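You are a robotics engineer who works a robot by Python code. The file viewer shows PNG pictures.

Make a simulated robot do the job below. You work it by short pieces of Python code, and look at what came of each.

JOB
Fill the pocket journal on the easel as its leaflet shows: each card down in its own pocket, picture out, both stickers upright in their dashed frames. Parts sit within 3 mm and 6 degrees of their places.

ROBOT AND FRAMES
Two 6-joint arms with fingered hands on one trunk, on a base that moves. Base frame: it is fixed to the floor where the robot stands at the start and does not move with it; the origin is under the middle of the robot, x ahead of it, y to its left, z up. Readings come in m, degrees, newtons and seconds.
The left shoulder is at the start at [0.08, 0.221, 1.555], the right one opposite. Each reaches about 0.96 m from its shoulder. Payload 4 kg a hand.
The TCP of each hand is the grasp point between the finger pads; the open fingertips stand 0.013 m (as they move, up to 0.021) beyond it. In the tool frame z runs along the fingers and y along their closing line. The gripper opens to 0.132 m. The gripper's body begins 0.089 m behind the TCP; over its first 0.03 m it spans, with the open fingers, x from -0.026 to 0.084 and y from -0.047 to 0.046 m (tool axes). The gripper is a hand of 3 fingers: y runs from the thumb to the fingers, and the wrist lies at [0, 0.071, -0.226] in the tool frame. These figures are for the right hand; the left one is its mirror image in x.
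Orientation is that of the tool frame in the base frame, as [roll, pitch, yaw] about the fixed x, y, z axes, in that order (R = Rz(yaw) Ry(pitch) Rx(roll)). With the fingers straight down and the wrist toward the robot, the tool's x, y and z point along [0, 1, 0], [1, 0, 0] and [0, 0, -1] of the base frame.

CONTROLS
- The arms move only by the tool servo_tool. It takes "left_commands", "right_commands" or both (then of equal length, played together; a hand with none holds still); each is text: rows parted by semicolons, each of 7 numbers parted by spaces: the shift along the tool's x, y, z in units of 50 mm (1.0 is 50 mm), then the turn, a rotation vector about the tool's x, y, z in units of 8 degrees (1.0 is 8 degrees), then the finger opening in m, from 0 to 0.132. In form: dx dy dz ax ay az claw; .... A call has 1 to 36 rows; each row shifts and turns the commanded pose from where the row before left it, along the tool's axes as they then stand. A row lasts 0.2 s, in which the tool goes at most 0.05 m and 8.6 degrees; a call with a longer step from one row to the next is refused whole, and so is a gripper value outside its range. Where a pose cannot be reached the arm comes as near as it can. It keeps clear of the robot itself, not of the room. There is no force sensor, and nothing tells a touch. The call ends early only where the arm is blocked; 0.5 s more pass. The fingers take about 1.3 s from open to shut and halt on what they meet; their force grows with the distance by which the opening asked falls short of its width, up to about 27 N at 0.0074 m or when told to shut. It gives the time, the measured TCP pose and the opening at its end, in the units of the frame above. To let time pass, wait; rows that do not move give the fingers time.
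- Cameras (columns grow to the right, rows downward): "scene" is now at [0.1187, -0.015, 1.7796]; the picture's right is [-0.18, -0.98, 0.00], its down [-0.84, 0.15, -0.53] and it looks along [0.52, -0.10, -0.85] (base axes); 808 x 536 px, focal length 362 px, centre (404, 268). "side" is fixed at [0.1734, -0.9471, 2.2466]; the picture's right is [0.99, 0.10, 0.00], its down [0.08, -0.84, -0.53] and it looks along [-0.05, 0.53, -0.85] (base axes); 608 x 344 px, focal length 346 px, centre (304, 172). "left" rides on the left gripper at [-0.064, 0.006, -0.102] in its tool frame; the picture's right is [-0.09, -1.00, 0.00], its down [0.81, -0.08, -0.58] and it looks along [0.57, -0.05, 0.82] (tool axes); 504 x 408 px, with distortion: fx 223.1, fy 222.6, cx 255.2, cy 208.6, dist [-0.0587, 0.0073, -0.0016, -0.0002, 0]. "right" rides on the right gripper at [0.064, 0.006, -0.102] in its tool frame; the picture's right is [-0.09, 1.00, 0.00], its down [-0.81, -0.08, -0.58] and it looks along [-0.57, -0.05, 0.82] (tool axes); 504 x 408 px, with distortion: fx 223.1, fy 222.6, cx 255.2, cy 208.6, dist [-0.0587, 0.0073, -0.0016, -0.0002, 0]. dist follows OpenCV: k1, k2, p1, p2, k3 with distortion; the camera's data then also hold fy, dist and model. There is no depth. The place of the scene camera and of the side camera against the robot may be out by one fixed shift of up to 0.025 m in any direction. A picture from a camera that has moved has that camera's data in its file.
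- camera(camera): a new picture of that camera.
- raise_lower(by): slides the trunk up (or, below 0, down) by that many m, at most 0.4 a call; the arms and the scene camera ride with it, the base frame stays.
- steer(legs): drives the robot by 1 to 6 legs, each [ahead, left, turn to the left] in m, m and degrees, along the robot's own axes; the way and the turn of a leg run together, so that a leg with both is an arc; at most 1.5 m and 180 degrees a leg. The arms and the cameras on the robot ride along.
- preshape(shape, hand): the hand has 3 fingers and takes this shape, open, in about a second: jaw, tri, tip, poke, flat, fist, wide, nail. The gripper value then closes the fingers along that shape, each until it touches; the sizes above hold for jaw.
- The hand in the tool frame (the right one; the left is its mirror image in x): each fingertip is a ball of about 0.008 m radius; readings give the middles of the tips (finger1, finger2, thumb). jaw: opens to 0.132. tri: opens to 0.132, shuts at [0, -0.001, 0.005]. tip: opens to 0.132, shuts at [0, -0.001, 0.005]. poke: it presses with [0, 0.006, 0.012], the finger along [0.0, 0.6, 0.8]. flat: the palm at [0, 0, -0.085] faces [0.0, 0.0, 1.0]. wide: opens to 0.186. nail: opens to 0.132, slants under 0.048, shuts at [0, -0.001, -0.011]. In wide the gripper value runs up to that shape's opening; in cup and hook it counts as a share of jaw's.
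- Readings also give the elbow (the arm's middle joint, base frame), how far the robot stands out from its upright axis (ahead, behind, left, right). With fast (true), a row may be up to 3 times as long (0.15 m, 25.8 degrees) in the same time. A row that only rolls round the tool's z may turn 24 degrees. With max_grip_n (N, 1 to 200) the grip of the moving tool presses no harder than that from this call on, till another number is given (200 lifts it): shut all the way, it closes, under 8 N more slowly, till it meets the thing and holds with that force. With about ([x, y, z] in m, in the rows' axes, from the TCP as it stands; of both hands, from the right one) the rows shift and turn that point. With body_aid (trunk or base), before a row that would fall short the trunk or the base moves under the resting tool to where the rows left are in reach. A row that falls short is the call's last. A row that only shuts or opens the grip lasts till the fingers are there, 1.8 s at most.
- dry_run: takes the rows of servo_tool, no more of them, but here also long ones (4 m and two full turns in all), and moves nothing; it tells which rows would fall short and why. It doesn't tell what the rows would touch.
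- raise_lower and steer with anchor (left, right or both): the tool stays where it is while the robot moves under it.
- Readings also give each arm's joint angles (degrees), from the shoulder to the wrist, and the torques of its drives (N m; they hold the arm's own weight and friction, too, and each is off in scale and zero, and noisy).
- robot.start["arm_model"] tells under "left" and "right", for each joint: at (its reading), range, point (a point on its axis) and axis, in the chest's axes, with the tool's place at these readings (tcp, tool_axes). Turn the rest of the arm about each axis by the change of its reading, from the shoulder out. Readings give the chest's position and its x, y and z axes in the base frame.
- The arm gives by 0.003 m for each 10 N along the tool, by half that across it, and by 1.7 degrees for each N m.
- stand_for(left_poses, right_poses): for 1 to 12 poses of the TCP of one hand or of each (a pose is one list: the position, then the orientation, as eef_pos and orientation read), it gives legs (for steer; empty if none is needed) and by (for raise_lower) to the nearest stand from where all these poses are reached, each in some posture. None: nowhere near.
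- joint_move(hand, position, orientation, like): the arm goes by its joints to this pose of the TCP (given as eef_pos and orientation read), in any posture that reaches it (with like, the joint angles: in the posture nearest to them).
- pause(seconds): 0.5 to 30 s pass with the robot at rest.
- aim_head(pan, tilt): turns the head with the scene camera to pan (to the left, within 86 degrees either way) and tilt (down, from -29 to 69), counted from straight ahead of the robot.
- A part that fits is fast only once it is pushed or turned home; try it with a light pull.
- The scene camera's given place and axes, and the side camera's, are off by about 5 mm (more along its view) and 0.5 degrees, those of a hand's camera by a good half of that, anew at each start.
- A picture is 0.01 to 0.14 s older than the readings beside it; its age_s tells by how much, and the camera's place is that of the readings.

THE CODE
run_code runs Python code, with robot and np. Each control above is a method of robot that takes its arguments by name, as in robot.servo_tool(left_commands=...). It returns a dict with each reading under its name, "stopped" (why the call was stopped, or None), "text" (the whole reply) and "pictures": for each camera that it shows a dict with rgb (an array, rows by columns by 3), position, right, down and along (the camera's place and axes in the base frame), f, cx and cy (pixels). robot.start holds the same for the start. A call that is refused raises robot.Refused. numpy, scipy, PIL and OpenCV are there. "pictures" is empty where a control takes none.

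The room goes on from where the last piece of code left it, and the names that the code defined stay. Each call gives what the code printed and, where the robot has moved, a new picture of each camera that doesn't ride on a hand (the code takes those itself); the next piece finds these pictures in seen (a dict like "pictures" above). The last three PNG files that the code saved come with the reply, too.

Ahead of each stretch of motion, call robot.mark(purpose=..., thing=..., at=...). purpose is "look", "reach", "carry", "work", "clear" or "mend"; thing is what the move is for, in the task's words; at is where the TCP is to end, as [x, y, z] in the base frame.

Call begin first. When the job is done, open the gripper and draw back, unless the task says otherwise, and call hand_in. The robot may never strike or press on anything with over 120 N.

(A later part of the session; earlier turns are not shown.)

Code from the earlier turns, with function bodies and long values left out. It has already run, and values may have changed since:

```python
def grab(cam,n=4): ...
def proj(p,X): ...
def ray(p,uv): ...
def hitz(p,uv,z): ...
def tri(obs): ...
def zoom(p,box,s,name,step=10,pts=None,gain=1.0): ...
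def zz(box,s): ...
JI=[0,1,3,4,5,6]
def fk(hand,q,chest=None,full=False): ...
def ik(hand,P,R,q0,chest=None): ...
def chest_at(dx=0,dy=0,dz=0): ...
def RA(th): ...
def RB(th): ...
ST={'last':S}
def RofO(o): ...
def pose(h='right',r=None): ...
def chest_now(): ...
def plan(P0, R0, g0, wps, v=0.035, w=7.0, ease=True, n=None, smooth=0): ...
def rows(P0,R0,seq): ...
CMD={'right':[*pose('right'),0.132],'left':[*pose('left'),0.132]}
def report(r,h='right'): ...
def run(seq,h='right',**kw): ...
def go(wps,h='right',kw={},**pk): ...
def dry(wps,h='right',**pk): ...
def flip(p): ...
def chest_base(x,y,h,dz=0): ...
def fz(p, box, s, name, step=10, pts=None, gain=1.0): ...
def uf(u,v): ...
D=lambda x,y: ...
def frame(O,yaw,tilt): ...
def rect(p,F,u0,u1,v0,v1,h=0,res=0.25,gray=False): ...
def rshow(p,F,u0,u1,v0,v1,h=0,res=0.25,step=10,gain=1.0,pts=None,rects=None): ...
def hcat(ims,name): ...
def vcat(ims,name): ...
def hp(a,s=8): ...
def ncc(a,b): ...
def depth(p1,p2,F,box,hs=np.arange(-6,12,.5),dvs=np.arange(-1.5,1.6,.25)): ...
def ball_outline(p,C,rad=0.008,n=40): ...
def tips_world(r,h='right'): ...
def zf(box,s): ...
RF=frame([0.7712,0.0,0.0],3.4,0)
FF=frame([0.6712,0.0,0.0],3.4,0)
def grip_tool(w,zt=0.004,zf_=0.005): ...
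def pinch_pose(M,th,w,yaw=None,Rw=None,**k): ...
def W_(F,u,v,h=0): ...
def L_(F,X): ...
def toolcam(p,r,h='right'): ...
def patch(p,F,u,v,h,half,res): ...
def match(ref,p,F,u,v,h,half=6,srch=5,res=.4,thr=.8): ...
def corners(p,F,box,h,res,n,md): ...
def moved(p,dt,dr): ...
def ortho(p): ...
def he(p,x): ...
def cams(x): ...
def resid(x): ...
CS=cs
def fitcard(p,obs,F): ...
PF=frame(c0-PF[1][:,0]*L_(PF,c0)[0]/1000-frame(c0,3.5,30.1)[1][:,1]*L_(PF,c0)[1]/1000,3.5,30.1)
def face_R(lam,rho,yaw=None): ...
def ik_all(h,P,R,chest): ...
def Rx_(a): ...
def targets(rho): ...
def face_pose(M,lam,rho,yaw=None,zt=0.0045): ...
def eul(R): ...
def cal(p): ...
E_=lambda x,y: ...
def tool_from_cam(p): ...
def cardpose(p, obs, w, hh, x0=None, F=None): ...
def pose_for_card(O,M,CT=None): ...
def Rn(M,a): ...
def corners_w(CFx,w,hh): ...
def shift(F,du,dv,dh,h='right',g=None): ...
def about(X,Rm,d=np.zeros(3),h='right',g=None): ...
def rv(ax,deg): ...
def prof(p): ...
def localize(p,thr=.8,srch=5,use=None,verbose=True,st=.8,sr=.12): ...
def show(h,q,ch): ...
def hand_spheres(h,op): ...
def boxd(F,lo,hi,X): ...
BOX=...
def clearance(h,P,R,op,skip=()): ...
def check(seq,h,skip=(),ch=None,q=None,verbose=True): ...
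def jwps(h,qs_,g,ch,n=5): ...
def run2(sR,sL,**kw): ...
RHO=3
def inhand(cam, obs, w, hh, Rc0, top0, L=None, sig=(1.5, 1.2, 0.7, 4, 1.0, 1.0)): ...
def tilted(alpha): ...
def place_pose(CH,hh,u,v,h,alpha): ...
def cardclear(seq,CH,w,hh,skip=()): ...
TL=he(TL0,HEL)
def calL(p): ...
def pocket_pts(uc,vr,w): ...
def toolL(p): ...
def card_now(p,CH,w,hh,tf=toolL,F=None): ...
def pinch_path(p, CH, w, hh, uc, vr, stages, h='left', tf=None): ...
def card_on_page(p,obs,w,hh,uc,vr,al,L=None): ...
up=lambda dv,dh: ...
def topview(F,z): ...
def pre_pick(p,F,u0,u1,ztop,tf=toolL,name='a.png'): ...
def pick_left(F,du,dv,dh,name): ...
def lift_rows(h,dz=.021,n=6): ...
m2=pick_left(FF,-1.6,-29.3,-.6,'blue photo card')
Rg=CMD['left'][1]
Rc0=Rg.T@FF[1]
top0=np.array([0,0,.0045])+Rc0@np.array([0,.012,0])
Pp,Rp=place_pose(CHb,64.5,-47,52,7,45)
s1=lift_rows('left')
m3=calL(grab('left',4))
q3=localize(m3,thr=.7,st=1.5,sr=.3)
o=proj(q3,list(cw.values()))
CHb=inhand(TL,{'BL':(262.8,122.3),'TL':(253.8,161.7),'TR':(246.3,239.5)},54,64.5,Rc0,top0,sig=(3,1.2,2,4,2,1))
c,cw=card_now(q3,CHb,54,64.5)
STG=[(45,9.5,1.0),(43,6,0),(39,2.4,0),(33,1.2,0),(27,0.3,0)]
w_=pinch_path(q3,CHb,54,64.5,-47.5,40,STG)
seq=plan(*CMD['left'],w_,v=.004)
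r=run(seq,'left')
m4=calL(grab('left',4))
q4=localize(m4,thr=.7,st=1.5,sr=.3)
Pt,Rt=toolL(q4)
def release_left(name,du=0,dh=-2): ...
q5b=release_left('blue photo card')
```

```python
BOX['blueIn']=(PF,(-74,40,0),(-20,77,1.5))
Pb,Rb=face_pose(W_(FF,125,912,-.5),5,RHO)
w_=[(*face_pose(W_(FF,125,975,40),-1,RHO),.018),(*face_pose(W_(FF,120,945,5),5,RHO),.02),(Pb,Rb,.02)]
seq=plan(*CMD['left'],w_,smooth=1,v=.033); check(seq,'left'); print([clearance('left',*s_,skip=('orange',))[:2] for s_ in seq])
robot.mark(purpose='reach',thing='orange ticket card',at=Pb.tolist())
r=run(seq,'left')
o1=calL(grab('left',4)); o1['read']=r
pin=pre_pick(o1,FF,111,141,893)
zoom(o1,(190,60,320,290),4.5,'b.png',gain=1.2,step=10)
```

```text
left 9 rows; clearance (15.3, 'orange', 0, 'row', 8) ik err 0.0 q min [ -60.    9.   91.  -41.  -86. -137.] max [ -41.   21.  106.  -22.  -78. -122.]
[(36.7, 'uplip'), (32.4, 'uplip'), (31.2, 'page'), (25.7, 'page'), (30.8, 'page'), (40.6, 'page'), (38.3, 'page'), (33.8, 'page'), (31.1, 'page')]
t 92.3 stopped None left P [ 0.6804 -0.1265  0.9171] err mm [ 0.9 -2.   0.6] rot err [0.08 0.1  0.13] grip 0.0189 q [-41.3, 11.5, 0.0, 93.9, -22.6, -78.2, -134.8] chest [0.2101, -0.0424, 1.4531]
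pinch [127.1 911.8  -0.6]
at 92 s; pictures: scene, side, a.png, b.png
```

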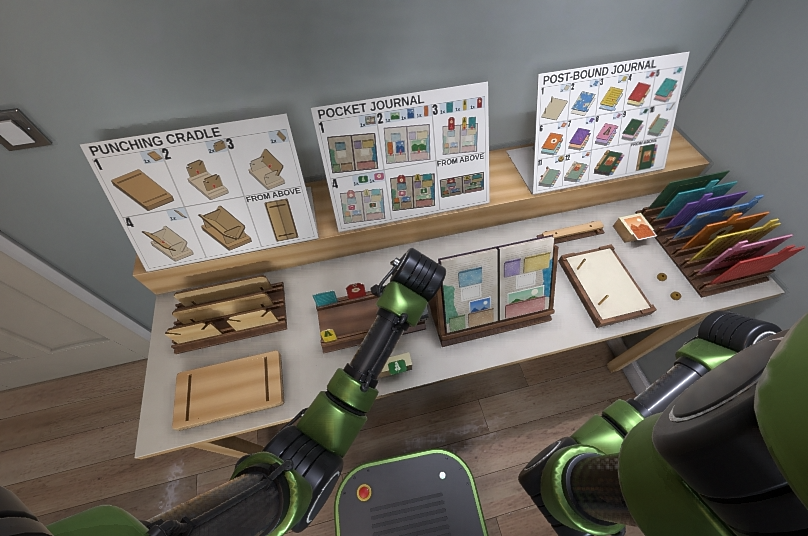

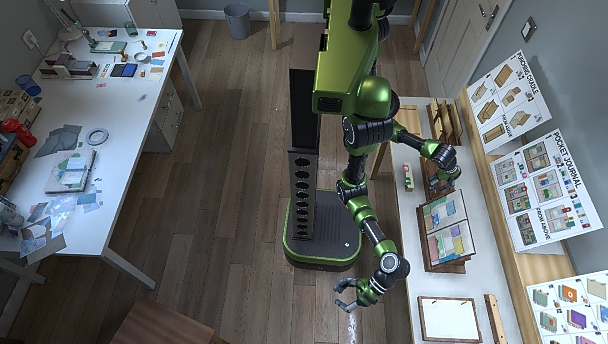

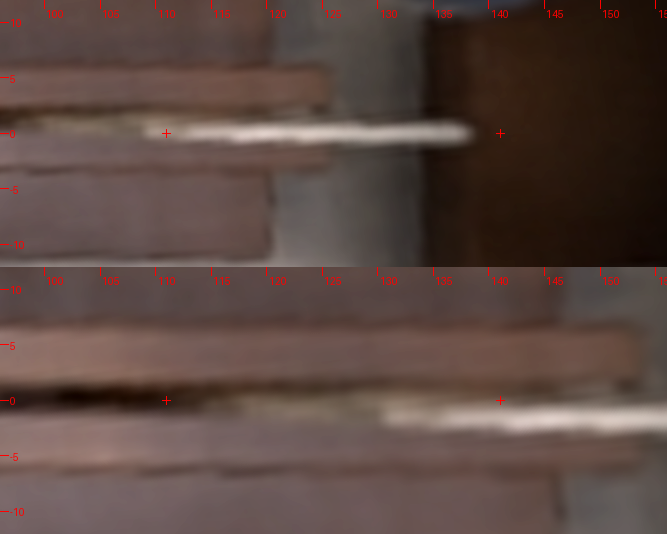

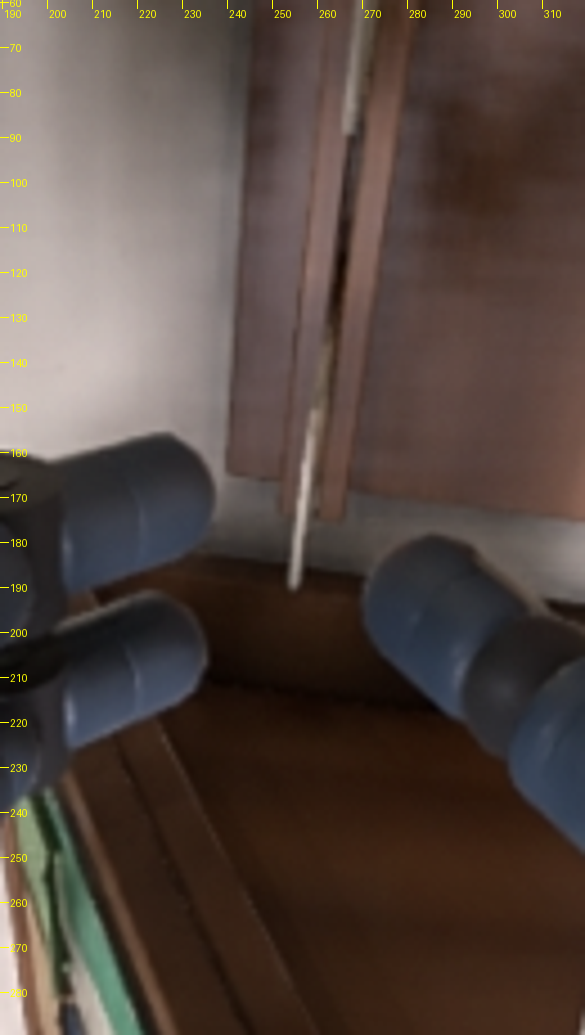

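```python
Pg,Rg,_=shift(FF,-0.8,-30.8,0.5,'left')
robot.mark(purpose='reach',thing='orange ticket card',at=Pg.tolist())
r=go([(Pg,Rg,0.012)],'left',v=0.013)
o2=calL(grab('left',4)); o2['read']=r
pin=pre_pick(o2,FF,111,141,893)
Pt,Rt=toolL(o2)
pts=[W_(FF,u,z,0) for u in(110.5,140.5) for z in(889,842)]+[W_(FF,u,893,0) for u in(114.5,136.5)]
zoom(o2,(225,125,285,235),10,'b.png',gain=1.4,step=5,pts=proj(o2,pts))
```

```text
t 93.5 stopped None left P [ 0.6792 -0.125   0.8849] err mm [ 0.3 -1.3 -0.8] rot err [ 0.09 -0.    0.14] grip 0.0114 q [-41.2, 10.7, 0.0, 89.6, -23.2, -73.5, -132.8] chest [0.2101, -0.0423, 1.4531]
pinch [126.5 881.4  -1.2]
at 94 s; pictures: scene, side, a.png, b.png
```

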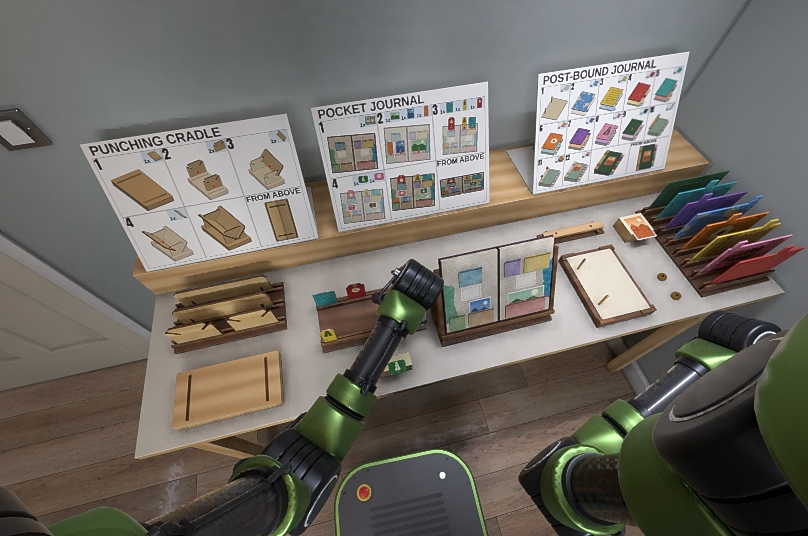

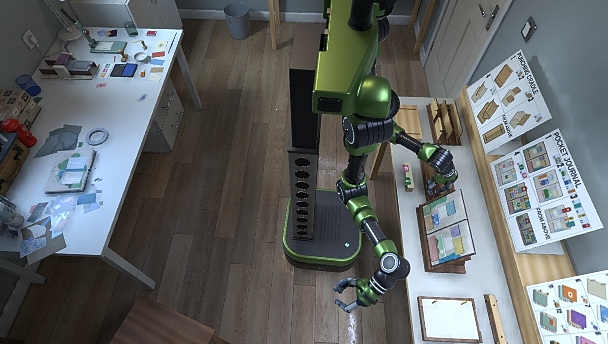

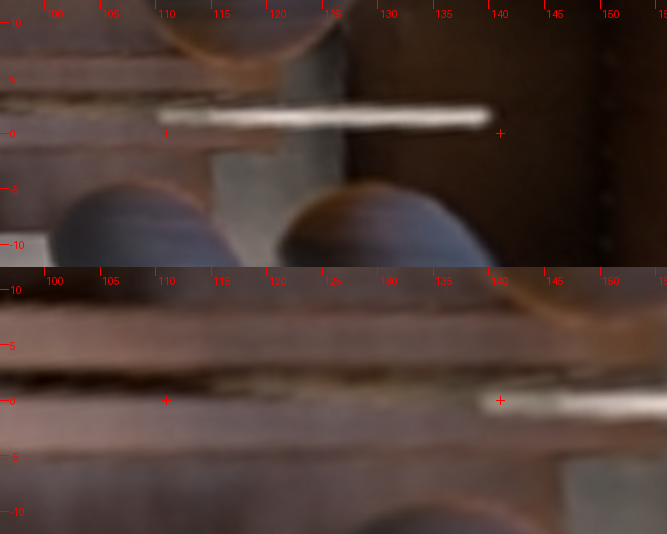

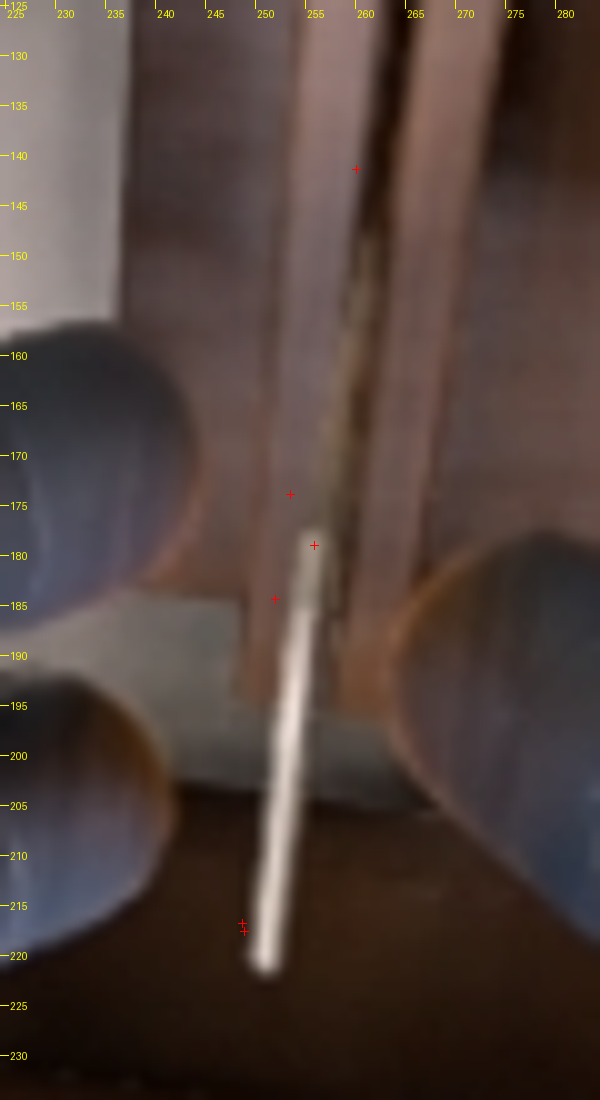

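```python
Pg,Rg,_=shift(FF,1.3,0,-0.2,'left')
r=run([(Pg,Rg,0.012),(Pg,Rg,0.012),(Pg,Rg,0.0)],'left',max_grip_n=5); print(r['left_fingertips'])
o3=calL(grab('left',3)); o3['read']=r
Rc0=Rg.T@FF[1]; top0=np.array([0,0,.0045])+Rc0@np.array([0,.012,0])
CHo=(top0+Rc0@[0,0,.001],Rc0)
s1=lift_rows('left')
robot.mark(purpose='carry',thing='orange ticket card',at=s1[-1][0].tolist())
r=run(s1,'left')
o4=calL(grab('left',3)); o4['read']=r
hcat([zoom(p,(225,125,285,235),9,None,gain=1.5,step=5) for p in (o3,o4)],'a.png')
```

```text
t 94.9 stopped None left P [ 0.6792 -0.1262  0.8846] err mm [-0.  -1.2 -1.1] rot err [ 0.09 -0.    0.14] grip 0.0 q [-41.3, 10.9, 0.0, 89.3, -23.2, -73.4, -132.6] chest [0.2101, -0.0424, 1.4531]
[[-0.0125, 0.0081, 0.0049], [0.012, 0.008, 0.005], [-0.0001, -0.0066, 0.0045]]
t 96.6 stopped None left P [ 0.678  -0.1265  0.9071] err mm [-1.2 -1.5  0.4] rot err [ 0.09 -0.    0.14] grip 0.0 q [-41.5, 11.2, 0.0, 92.6, -22.9, -76.7, -133.9] chest [0.21, -0.0424, 1.4531]
at 97 s; pictures: scene, side, a.png
```

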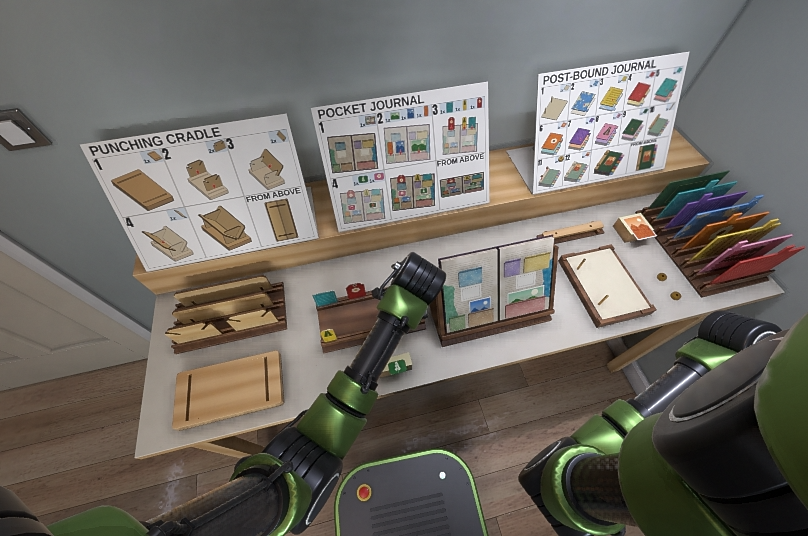

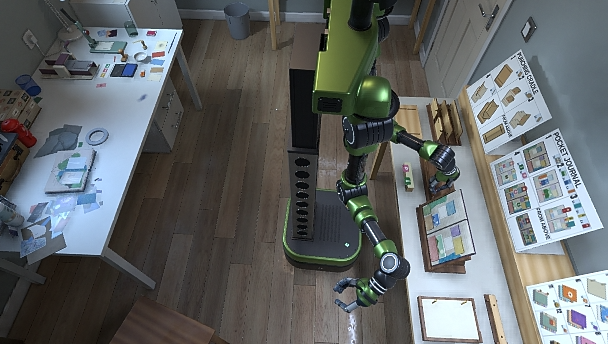

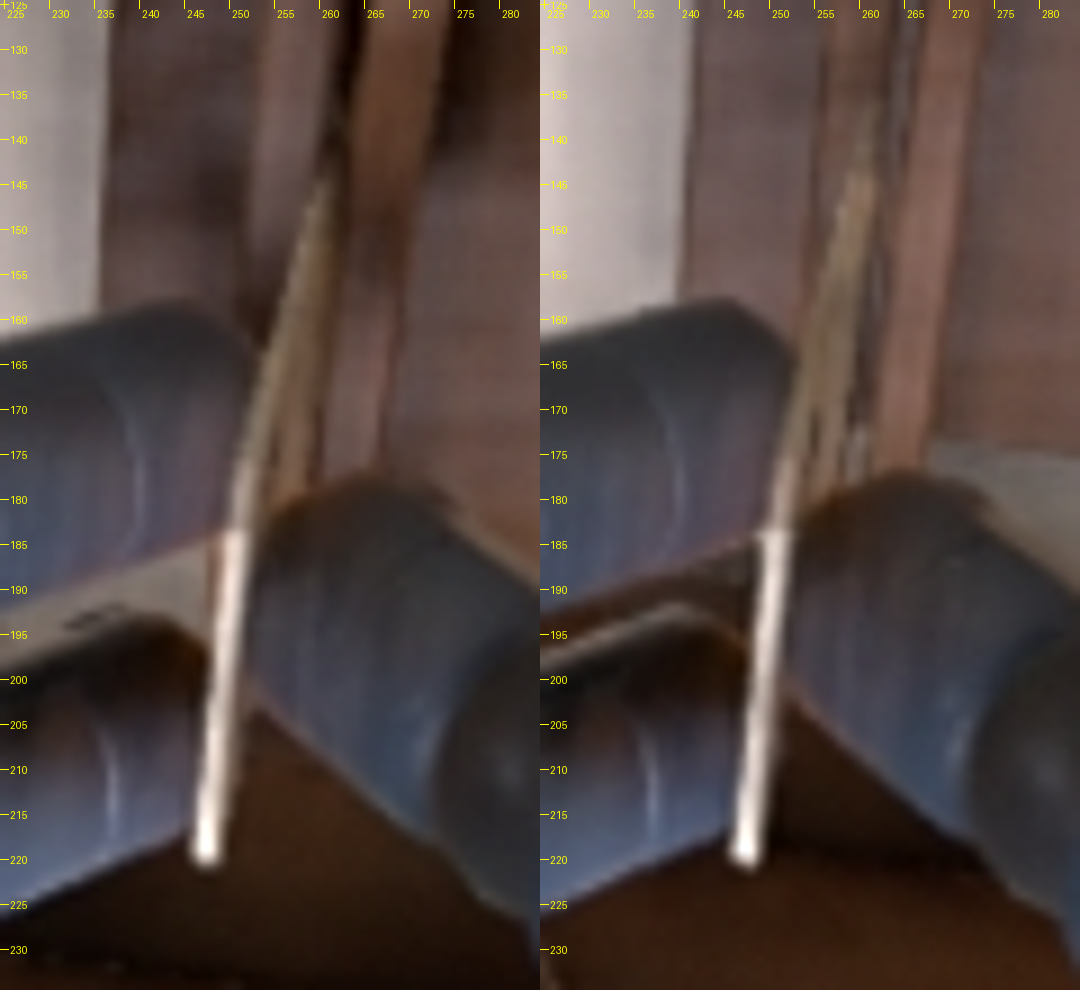

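```python
Lo={'TL':(-12,0,0),'TR':(12,0,0),'SL':(-15,-3,0),'BL':(-15,-59.5,0)}
CHo=inhand(TL,{'BL':(261,136.5),'TL':(250.7,183.5),'SL':(251.9,175.3),'TR':(247.4,220.7)},30,62.5,Rc0,top0,L=Lo,sig=(3,1,2,4,2,.7))
Pp,Rp=place_pose(CHo,62.5,-107,51,7,45)
P0,R0,_=CMD['left']
w_=[(P0+[-.03,0.003,.035],R0,0.),(*face_pose(W_(FF,150,970,60),-5,RHO),0.),(*place_pose(CHo,62.5,-112,57,28,45),0.),(Pp,Rp,0.)]
seq=plan(*CMD['left'],w_,smooth=1,v=.027); BOX.pop('orange',None)
check(seq,'left'); print(cardclear(seq,CHo,30,62.5))
robot.mark(purpose='carry',thing='orange ticket card',at=Pp.tolist())
r=run(seq,'left')
o5=calL(grab('left',4)); o5['read']=r
q5=localize(o5,thr=.7,st=1.5,sr=.3); c,cw=card_now(q5,CHo,30,62.5)
o=proj(q5,list(cw.values()))
hcat([zoom(q5,(230,110,290,235),8,None,gain=1.5),zoom(q5,(230,110,290,235),8,None,gain=1.5,pts=np.vstack([o,proj(q5,pocket_pts(-106,40,30))]))],'a.png')
```

```text
in hand [-1.9  2.   1.5  0.4  0.3 -0.2] res [-0.   0.4  0.   0.2 -0.   0.4  0.2 -1.1]
left 9 rows; clearance (23.6, 'uppk', 1, 'row', 8) ik err 0.0 q min [ -59.    7.   95.  -41.  -84. -135.] max [ -41.   14.  106.  -22.  -78. -121.]
(6.0, 'lowpk', 8)
t 98.9 stopped None left P [ 0.6364 -0.2255  0.9637] err mm [ 1.4 -2.2  0.6] rot err [-0.1   0.17 -0.04] grip 0.0 q [-58.8, 14.3, 0.0, 94.4, -41.1, -80.5, -120.5] chest [0.2099, -0.0427, 1.4531]
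loc n 53 [-1.44  2.03  0.65 -0.4  -0.04  0.19] sd [0.26 0.12 0.26] med 0.12
{'TL': [-119.5, 95.1, 49.7], 'TR': [-89.5, 95.4, 49.7], 'BL': [-119.0, 50.8, 5.6], 'BR': [-89.0, 51.1, 5.7]}
at 99 s; pictures: scene, side, a.png
```

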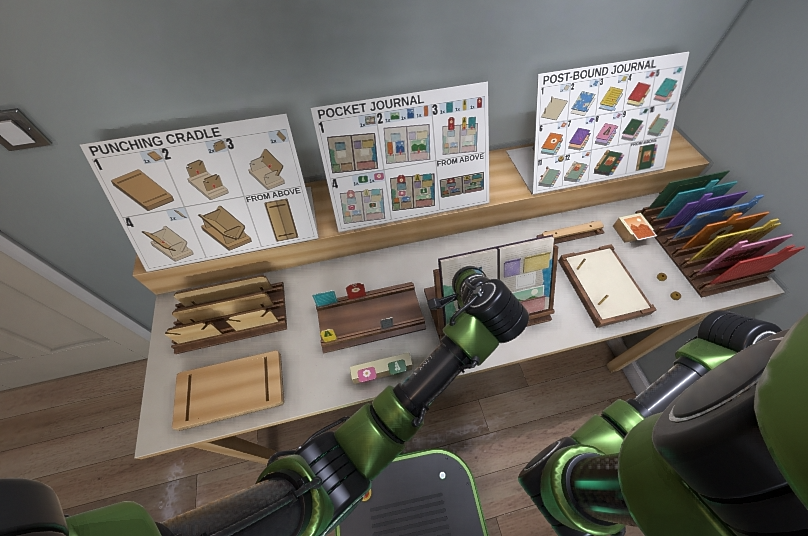

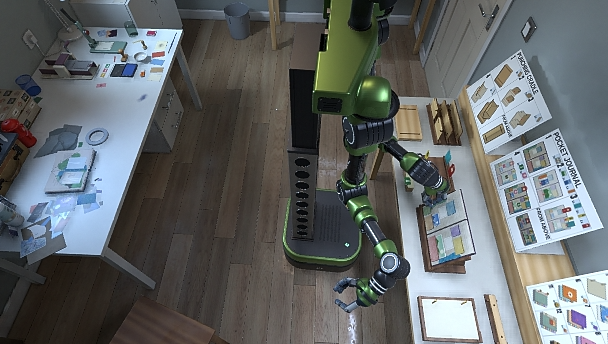

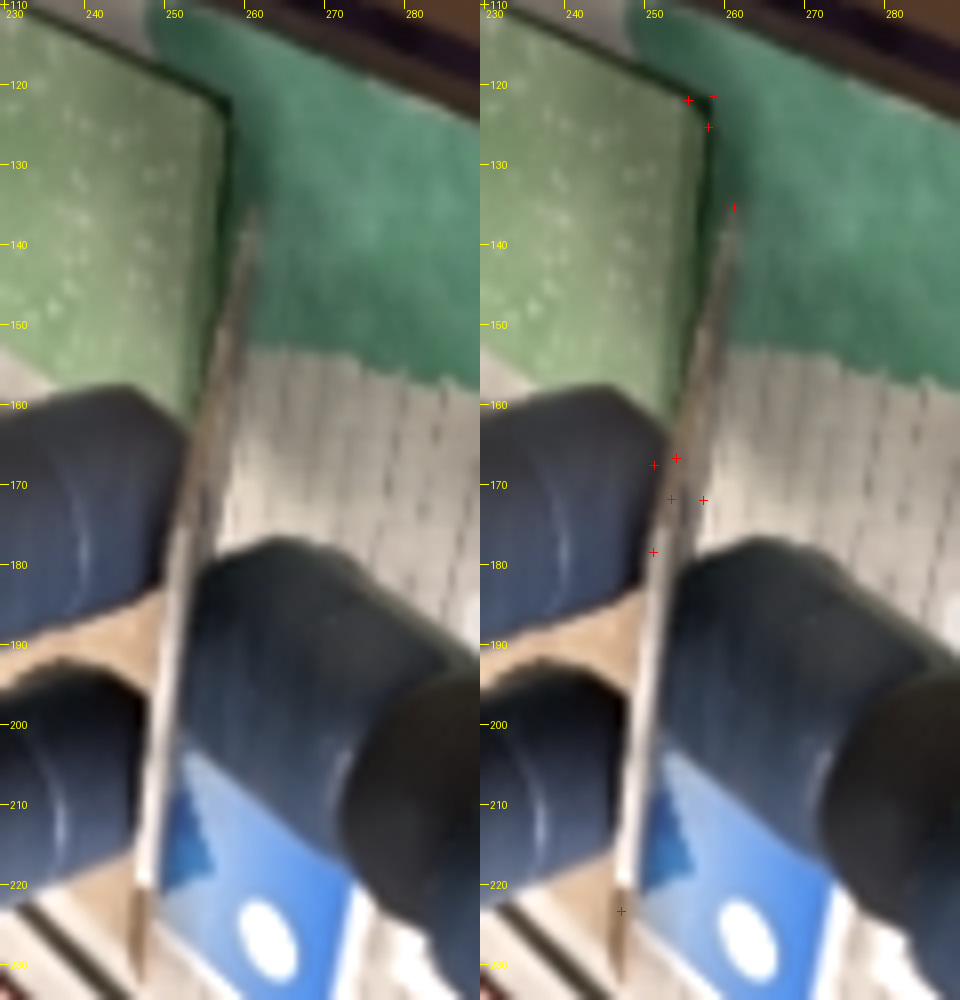

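```python
w_=pinch_path(q5,CHo,30,62.5,-106.8,40.7,STG)
seq=plan(*CMD['left'],w_,v=.004); check(seq,'left')
robot.mark(purpose='work',thing='orange ticket card',at=seq[-1][0].tolist())
r=run(seq,'left')
o6=calL(grab('left',4)); o6['read']=r
q6=localize(o6,thr=.7,st=1.5,sr=.3)
Pt,Rt=toolL(q6); print('pinch',L_(PF,Pt+Rt@[0,0,.0045]))
zoom(q6,(215,110,295,240),7,'a.png',gain=1.5,step=5)
rshow(q6,PF,-135,-95,25,60,h=1,res=.06,step=5,gain=1.8).save('b.png')
```

```text
L 48.5 du -2.8
left 7 rows; clearance (8.3, 'page', 0, 'row', 6) ik err 0.0 q min [ -58.   14.   93.  -41.  -80. -121.] max [ -57.   14.   95.  -41.  -78. -120.]
t 100.5 stopped None left P [ 0.648  -0.2229  0.954 ] err mm [ 0.2 -3.2  1. ] rot err [-0.3   0.16 -0.04] grip 0.0 q [-57.4, 14.6, 0.0, 92.7, -40.6, -78.4, -120.5] chest [0.2096, -0.0426, 1.4531]
loc n 53 [-1.28  1.56 -0.1  -0.33 -0.15  0.12] sd [0.27 0.12 0.24] med 0.16
pinch [-104.6243   85.1648   24.8542]
at 101 s; pictures: scene, side, a.png, b.png
```

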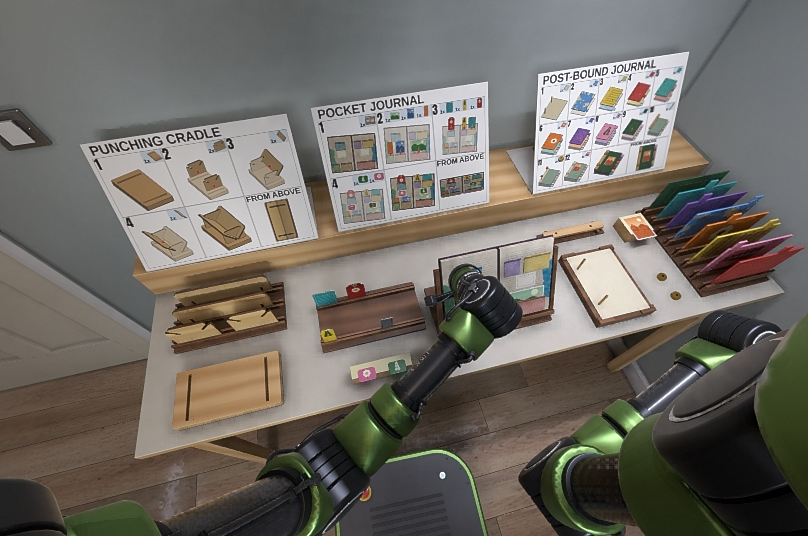

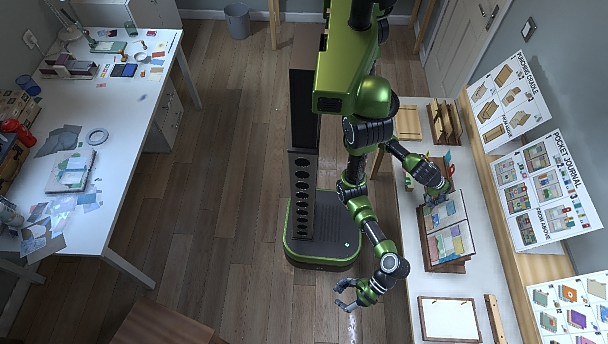

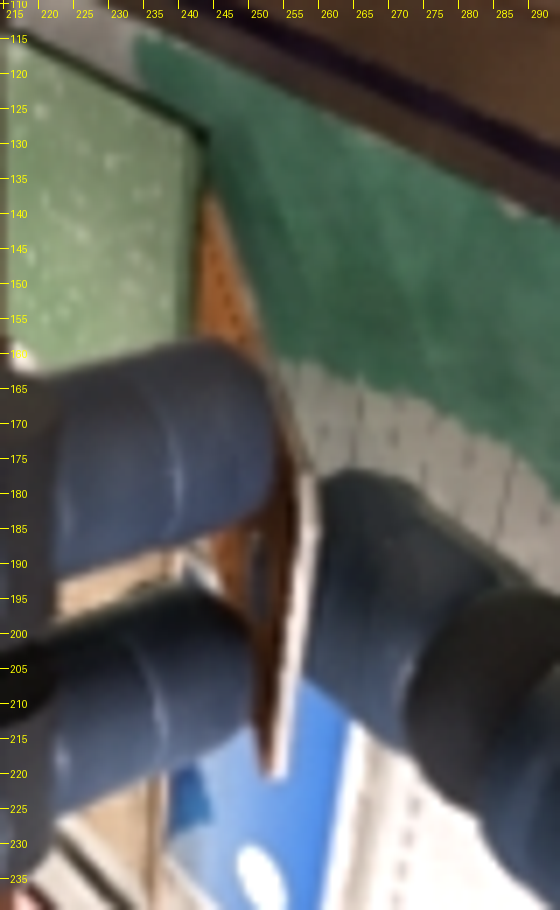

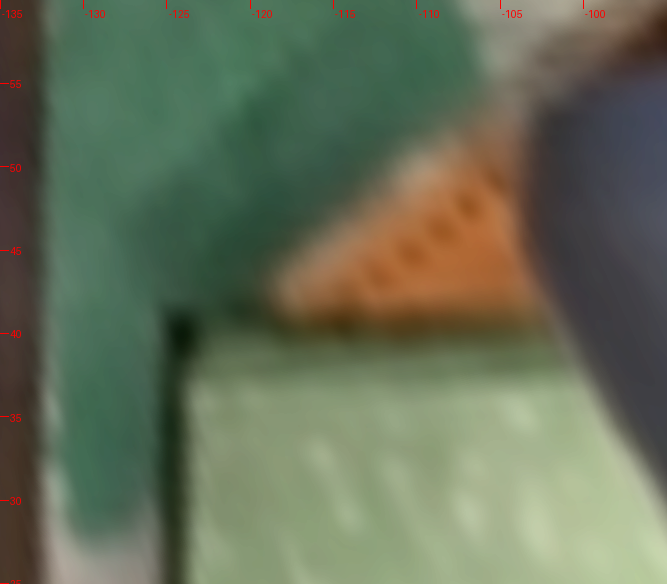

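```python
q7=release_left('orange ticket card',du=-0.9,dh=-2.5)
rshow(q7,PF,-135,-10,-5,120,h=1.4,res=.15,gain=1.3).save('a.png')
```

```text
left 13 rows; clearance (3.9, 'page', 0, 'row', 2) ik err 0.0 q min [ -59.   14.   92.  -41.  -85. -125.] max [ -56.   15.  100.  -40.  -78. -121.]
t 104.1 stopped None left P [ 0.6321 -0.2224  0.9981] err mm [ 1.4 -2.6 -0.2] rot err [-0.2   0.17  0.06] grip 0.0128 q [-59.1, 14.8, 0.0, 99.9, -40.8, -85.1, -124.2] chest [0.2097, -0.0427, 1.4531]
loc n 59 [-0.54  0.1  -0.39 -0.3   0.09  0.22] sd [0.3  0.16 0.31] med 0.15
at 104 s; pictures: scene, side, a.png
```

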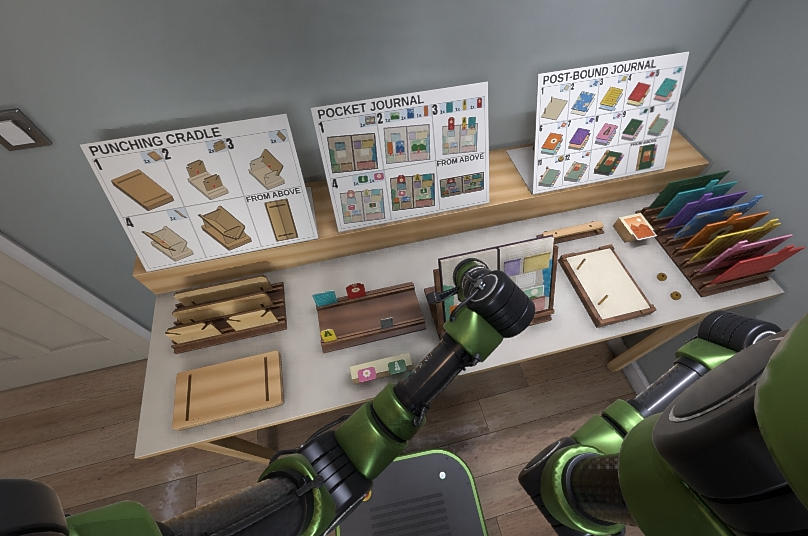

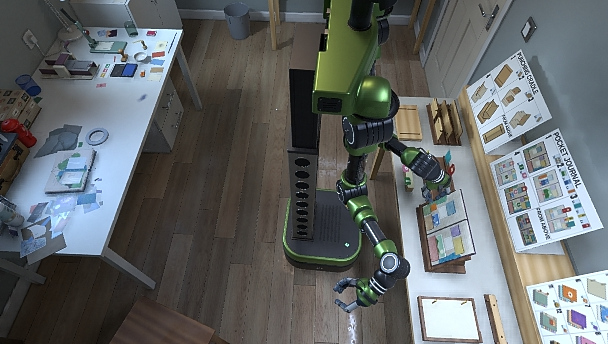

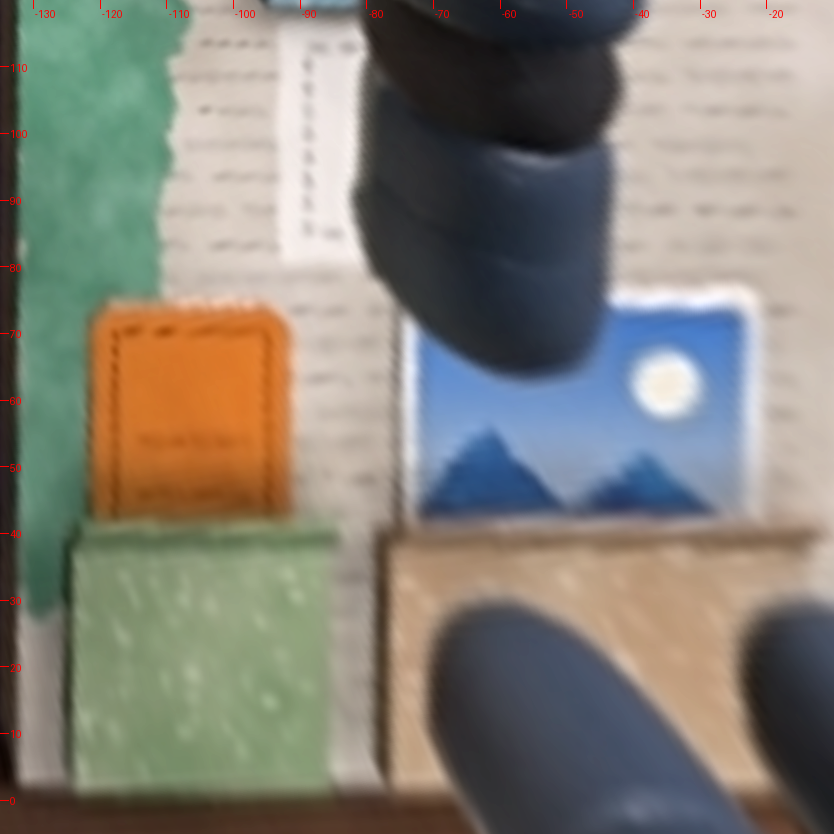

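```python
cn=chest_now(); ql=ST['last']['left_joint angles']
for rho in(0,3,8,14):
    print('rho',rho)
    for nm,P,lam in[('teal',W_(RF,-82,891),5),('tealUp',W_(RF,-82,990),5),('yellow',W_(FF,-82,888),5),('yelUp',W_(FF,-82,960),5),('red',W_(RF,-3,895),5),('yelP38',W_(PF,90,212,45),-8),('yelP38b',W_(PF,90,213,22),-8),('yelP30',W_(PF,90,214,20),0),('yelP22',W_(PF,90,215,12),8),('purP22',W_(PF,30,215,12),8),('purP12',W_(PF,30,215,5),18),('bluP12',W_(PF,-69,222,5),18)]:
        q,e=ik('left',*face_pose(P,lam,rho),ql,cn); print('   %-8s'%nm,q[JI].round().astype(int),round(e,1))
vcat([rshow(CS['G'],RF,-120,30,835,920,res=.15,gain=1.4,step=5),rshow(CS['D'],FF,-110,40,835,915,res=.15,gain=1.4,step=5)],'a.png')
```

```text
rho 0
   teal     [ -13   10   93  -10  -69 -163] 0.0
   tealUp   [ -13   13  105   -9  -84 -165] 0.0
   yellow   [ -17   -5  109  -12  -71 -159] 0.0
   yelUp    [ -17   -2  119  -11  -83 -162] 0.0
   red      [ -22   14   87  -15  -70 -153] 0.0
   yelP38   [ -62   57   40  -44  -77 -112] 0.0
   yelP38b  [ -60   60   32  -44  -72 -110] 0.0
   yelP30   [ -58   71   12  -38  -66 -108] 1.0
   yelP22   [ -55   71   12  -29  -65 -113] 12.4
   purP22   [ -53   55   45  -26  -82 -124] 0.0
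   purP12   [ -49   68   20  -18  -74 -124] 0.0
   bluP12   [ -44   45   65  -16  -94 -136] 0.0
rho 3
   teal     [ -12    9   93   -7  -68 -163] 0.0
   tealUp   [ -12   13  105   -6  -84 -165] 0.0
   yellow   [ -15   -6  110   -9  -70 -160] 0.0
   yelUp    [ -15   -3  119   -8  -82 -162] 0.0
   red      [ -21   13   88  -12  -69 -153] 0.0
   yelP38   [ -62   54   46  -42  -77 -113] 0.0
   yelP38b  [ -60   56   40  -42  -73 -111] 0.0
   yelP30   [ -58   62   30  -35  -71 -113] 0.0
   yelP22   [ -55   71   12  -28  -64 -112] 6.3
   purP22   [ -52   53   50  -25  -82 -124] 0.0
   purP12   [ -49   62   32  -16  -78 -125] 0.0
   bluP12   [ -43   44   68  -14  -94 -135] 0.0
rho 8
   teal     [  -9    8   94   -1  -67 -164] 0.0
   tealUp   [  -9   12  106   -1  -82 -164] 0.0
   yellow   [ -12   -7  110   -3  -68 -161] 0.0
   yelUp    [ -12   -4  120   -3  -80 -162] 0.0
   red      [ -19   12   90   -7  -67 -154] 0.0
   yelP38   [ -61   49   55  -40  -76 -113] 0.0
   yelP38b  [ -59   51   49  -40  -72 -112] 0.0
   yelP30   [ -57   56   42  -32  -73 -114] 0.0
   yelP22   [ -54   64   27  -25  -69 -115] 0.0
   purP22   [ -51   49   57  -22  -81 -124] 0.0
   purP12   [ -48   56   43  -13  -80 -125] 0.0
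   bluP12   [ -42   41   72  -11  -93 -134] 0.0
rho 14
   teal     [  -6    8   94    6  -65 -166] 0.0
   tealUp   [  -6   11  107    5  -81 -164] 0.0
   yellow   [  -8   -8  110    4  -66 -164] 0.0
   yelUp    [  -8   -5  120    4  -78 -163] 0.0
   red      [ -16   11   91   -1  -64 -155] 0.0
   yelP38   [ -60   45   62  -37  -74 -113] 0.0
   yelP38b  [ -58   47   58  -37  -70 -112] 0.0
   yelP30   [ -56   50   52  -29  -72 -114] 0.0
   yelP22   [ -53   56   42  -21  -71 -116] 0.0
   purP22   [ -50   45   64  -19  -80 -122] 0.0
   purP12   [ -46   51   52  -10  -80 -123] 0.0
   bluP12   [ -40   38   77   -7  -91 -131] 0.0
at 104 s; pictures: a.png
```

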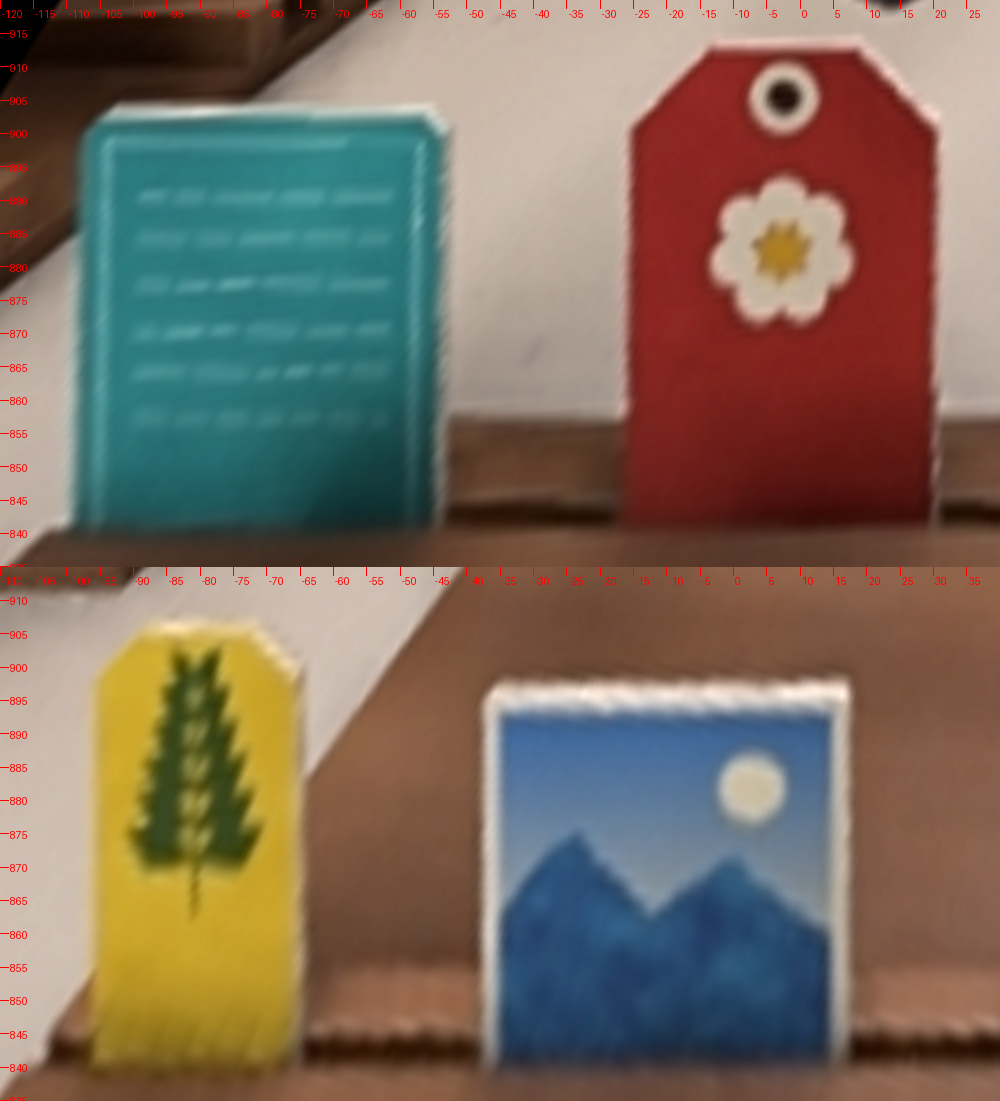

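```python
BOX['orangeIn']=(PF,(-122,40,0),(-91,75,1.5))
RHO=5
Pb,Rb=face_pose(W_(RF,-83.5,920.5,0),5,RHO)
w_=[(*face_pose(W_(FF,110,990,30),-2,RHO),.018),(*face_pose(W_(RF,-70,965,15),5,RHO),.02),(Pb,Rb,.02)]
seq=plan(*CMD['left'],w_,smooth=2,v=.038); check(seq,'left')
robot.mark(purpose='reach',thing='teal card',at=Pb.tolist())
r=run(seq,'left')
t1=calL(grab('left',4)); t1['read']=r
pin=pre_pick(t1,RF,-109.3,-55.3,902.5)
zoom(t1,(190,60,320,290),4.5,'b.png',gain=1.2,step=10)
```

```text
left 13 rows; clearance (14.6, 'teal', 0, 'row', 12) ik err 0.0 q min [ -58.    5.   98.  -40.  -85. -164.] max [ -10.   13.  113.   -4.  -72. -126.]
t 107.2 stopped None left P [0.7663 0.0846 0.9242] err mm [-0.3  0.8 -0.8] rot err [ 0.06  0.38 -0.27] grip 0.0199 q [-10.6, 9.0, 0.0, 98.3, -4.3, -72.4, -164.2] chest [0.211, -0.0417, 1.4543]
pinch [-84.4 918.3  -0. ]
at 107 s; pictures: scene, side, a.png, b.png
```

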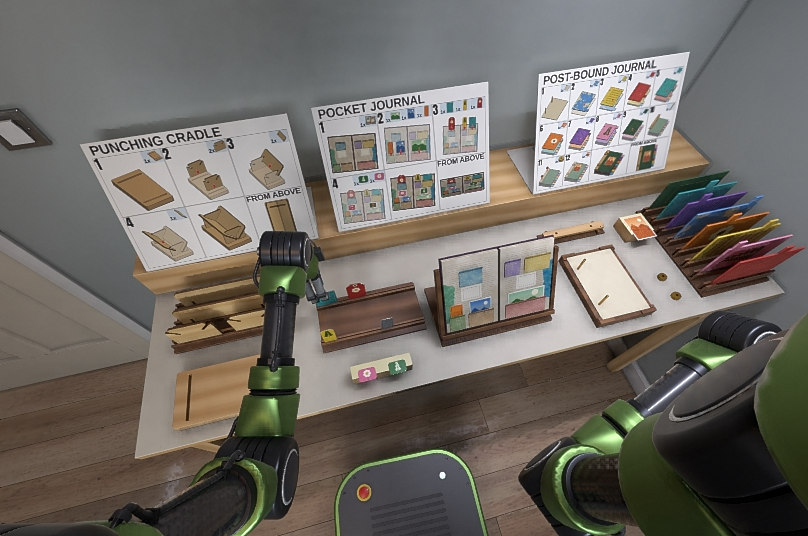

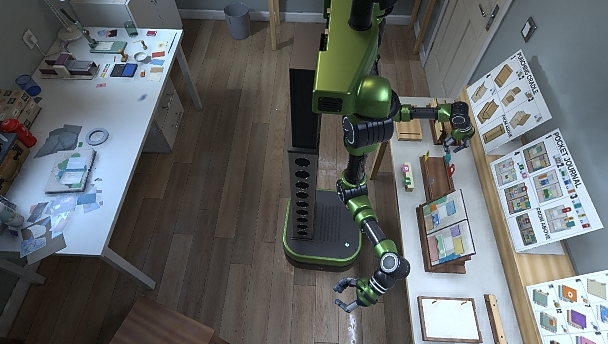

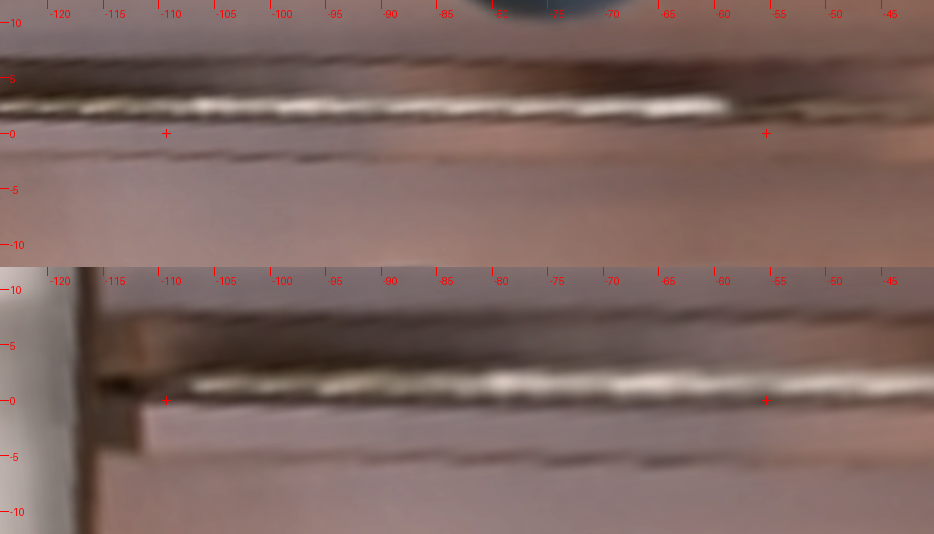

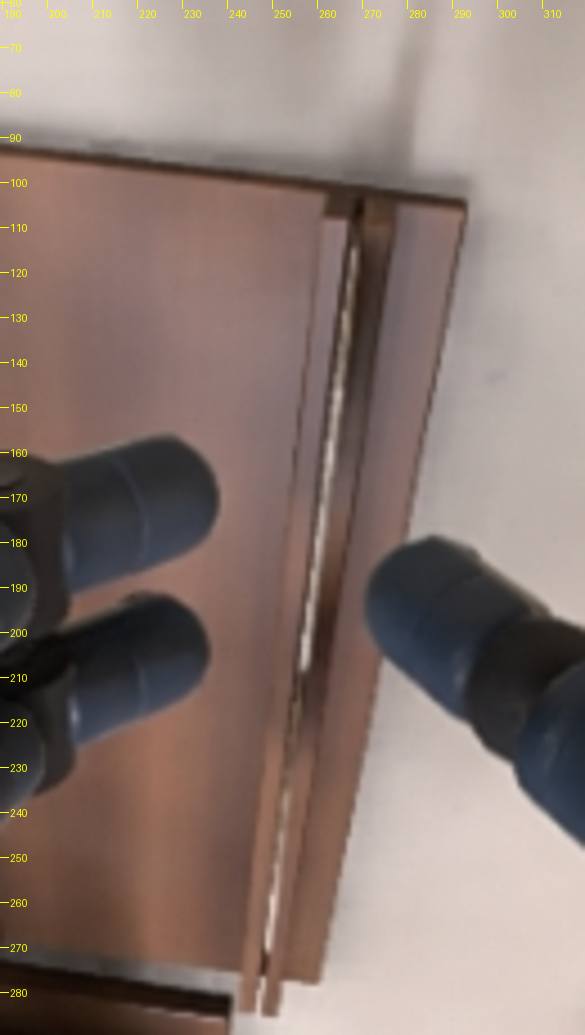

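```python
t2=pick_left(RF,1.8,-28.3,-1.7,'teal card')
Rg=CMD['left'][1]; Rc0=Rg.T@RF[1]; top0=np.array([0,0,.0045])+Rc0@np.array([0,.0125,0])
CHt=(top0+Rc0@[0,0,.001],Rc0)
Pp,Rp=place_pose(CHt,72,89,168,7,41)
s1=lift_rows('left')
w_=[(s1[-1][0]+[-.01,-.005,.075],Rg,0.),(*face_pose(W_(RF,70,1060,100),0,RHO),0.),(*place_pose(CHt,72,-60,178,40,38),0.),(*place_pose(CHt,72,70,176,30,41),0.),(Pp,Rp,0.)]
seq=s1+plan(*s1[-1],w_,smooth=2,v=.037)
BOX.pop('teal',None)
check(seq,'left'); print(cardclear(seq[6:-2],CHt,54,72),cardclear(seq[6:],CHt,54,72))
robot.mark(purpose='carry',thing='teal card',at=Pp.tolist())
r=run(seq,'left')
t3=calL(grab('left',4)); t3['read']=r
q3=localize(t3,thr=.7,st=1.5,sr=.3); c,cw=card_now(q3,CHt,54,72)
o=proj(q3,list(cw.values()))
hcat([zoom(t2,(235,85,295,245),7,None,gain=1.4),zoom(q3,(235,85,295,245),7,None,gain=1.4),zoom(q3,(235,85,295,245),7,None,gain=1.4,pts=np.vstack([o,proj(q3,pocket_pts(90,156,54))]))],'a.png')
```

```text
t 109.5 stopped None left P [0.77   0.0816 0.8954] err mm [ 1.6 -0.5 -1.3] rot err [ 0.06  0.28 -0.26] grip 0.0004 q [-10.9, 8.9, 0.0, 93.4, -4.6, -67.5, -163.4] chest [0.211, -0.0417, 1.4543]
[[-0.0126, 0.0077, 0.0044], [0.0114, 0.0074, 0.0045], [0.0, -0.0081, 0.0024]]
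left 27 rows; clearance (36.0, 'red', 8, 'row', 0) ik err 0.0 q min [ -61.    9.   49.  -39.  -96. -164.] max [ -11.   53.  118.   -5.  -68. -114.]
(17.3, 'uplip', 18) (6.0, 'uplip', 20)
t 115.5 stopped None left P [ 0.706  -0.4148  1.0753] err mm [-0.4 -1.6 -0.4] rot err [ 0.07  0.33 -0.01] grip 0.0 q [-60.9, 52.7, 0.0, 49.6, -39.0, -77.7, -113.9] chest [0.2103, -0.0441, 1.4544]
loc n 23 [ 0.19  2.41 -1.4  -0.68  0.08 -0.21] sd [0.46 0.43 0.51] med 0.1
{'TL': [63.4, 220.7, 53.3], 'TR': [117.4, 221.1, 53.6], 'BL': [64.0, 166.0, 6.5], 'BR': [118.0, 166.3, 6.8]}
at 115 s; pictures: scene, side, a.png
```

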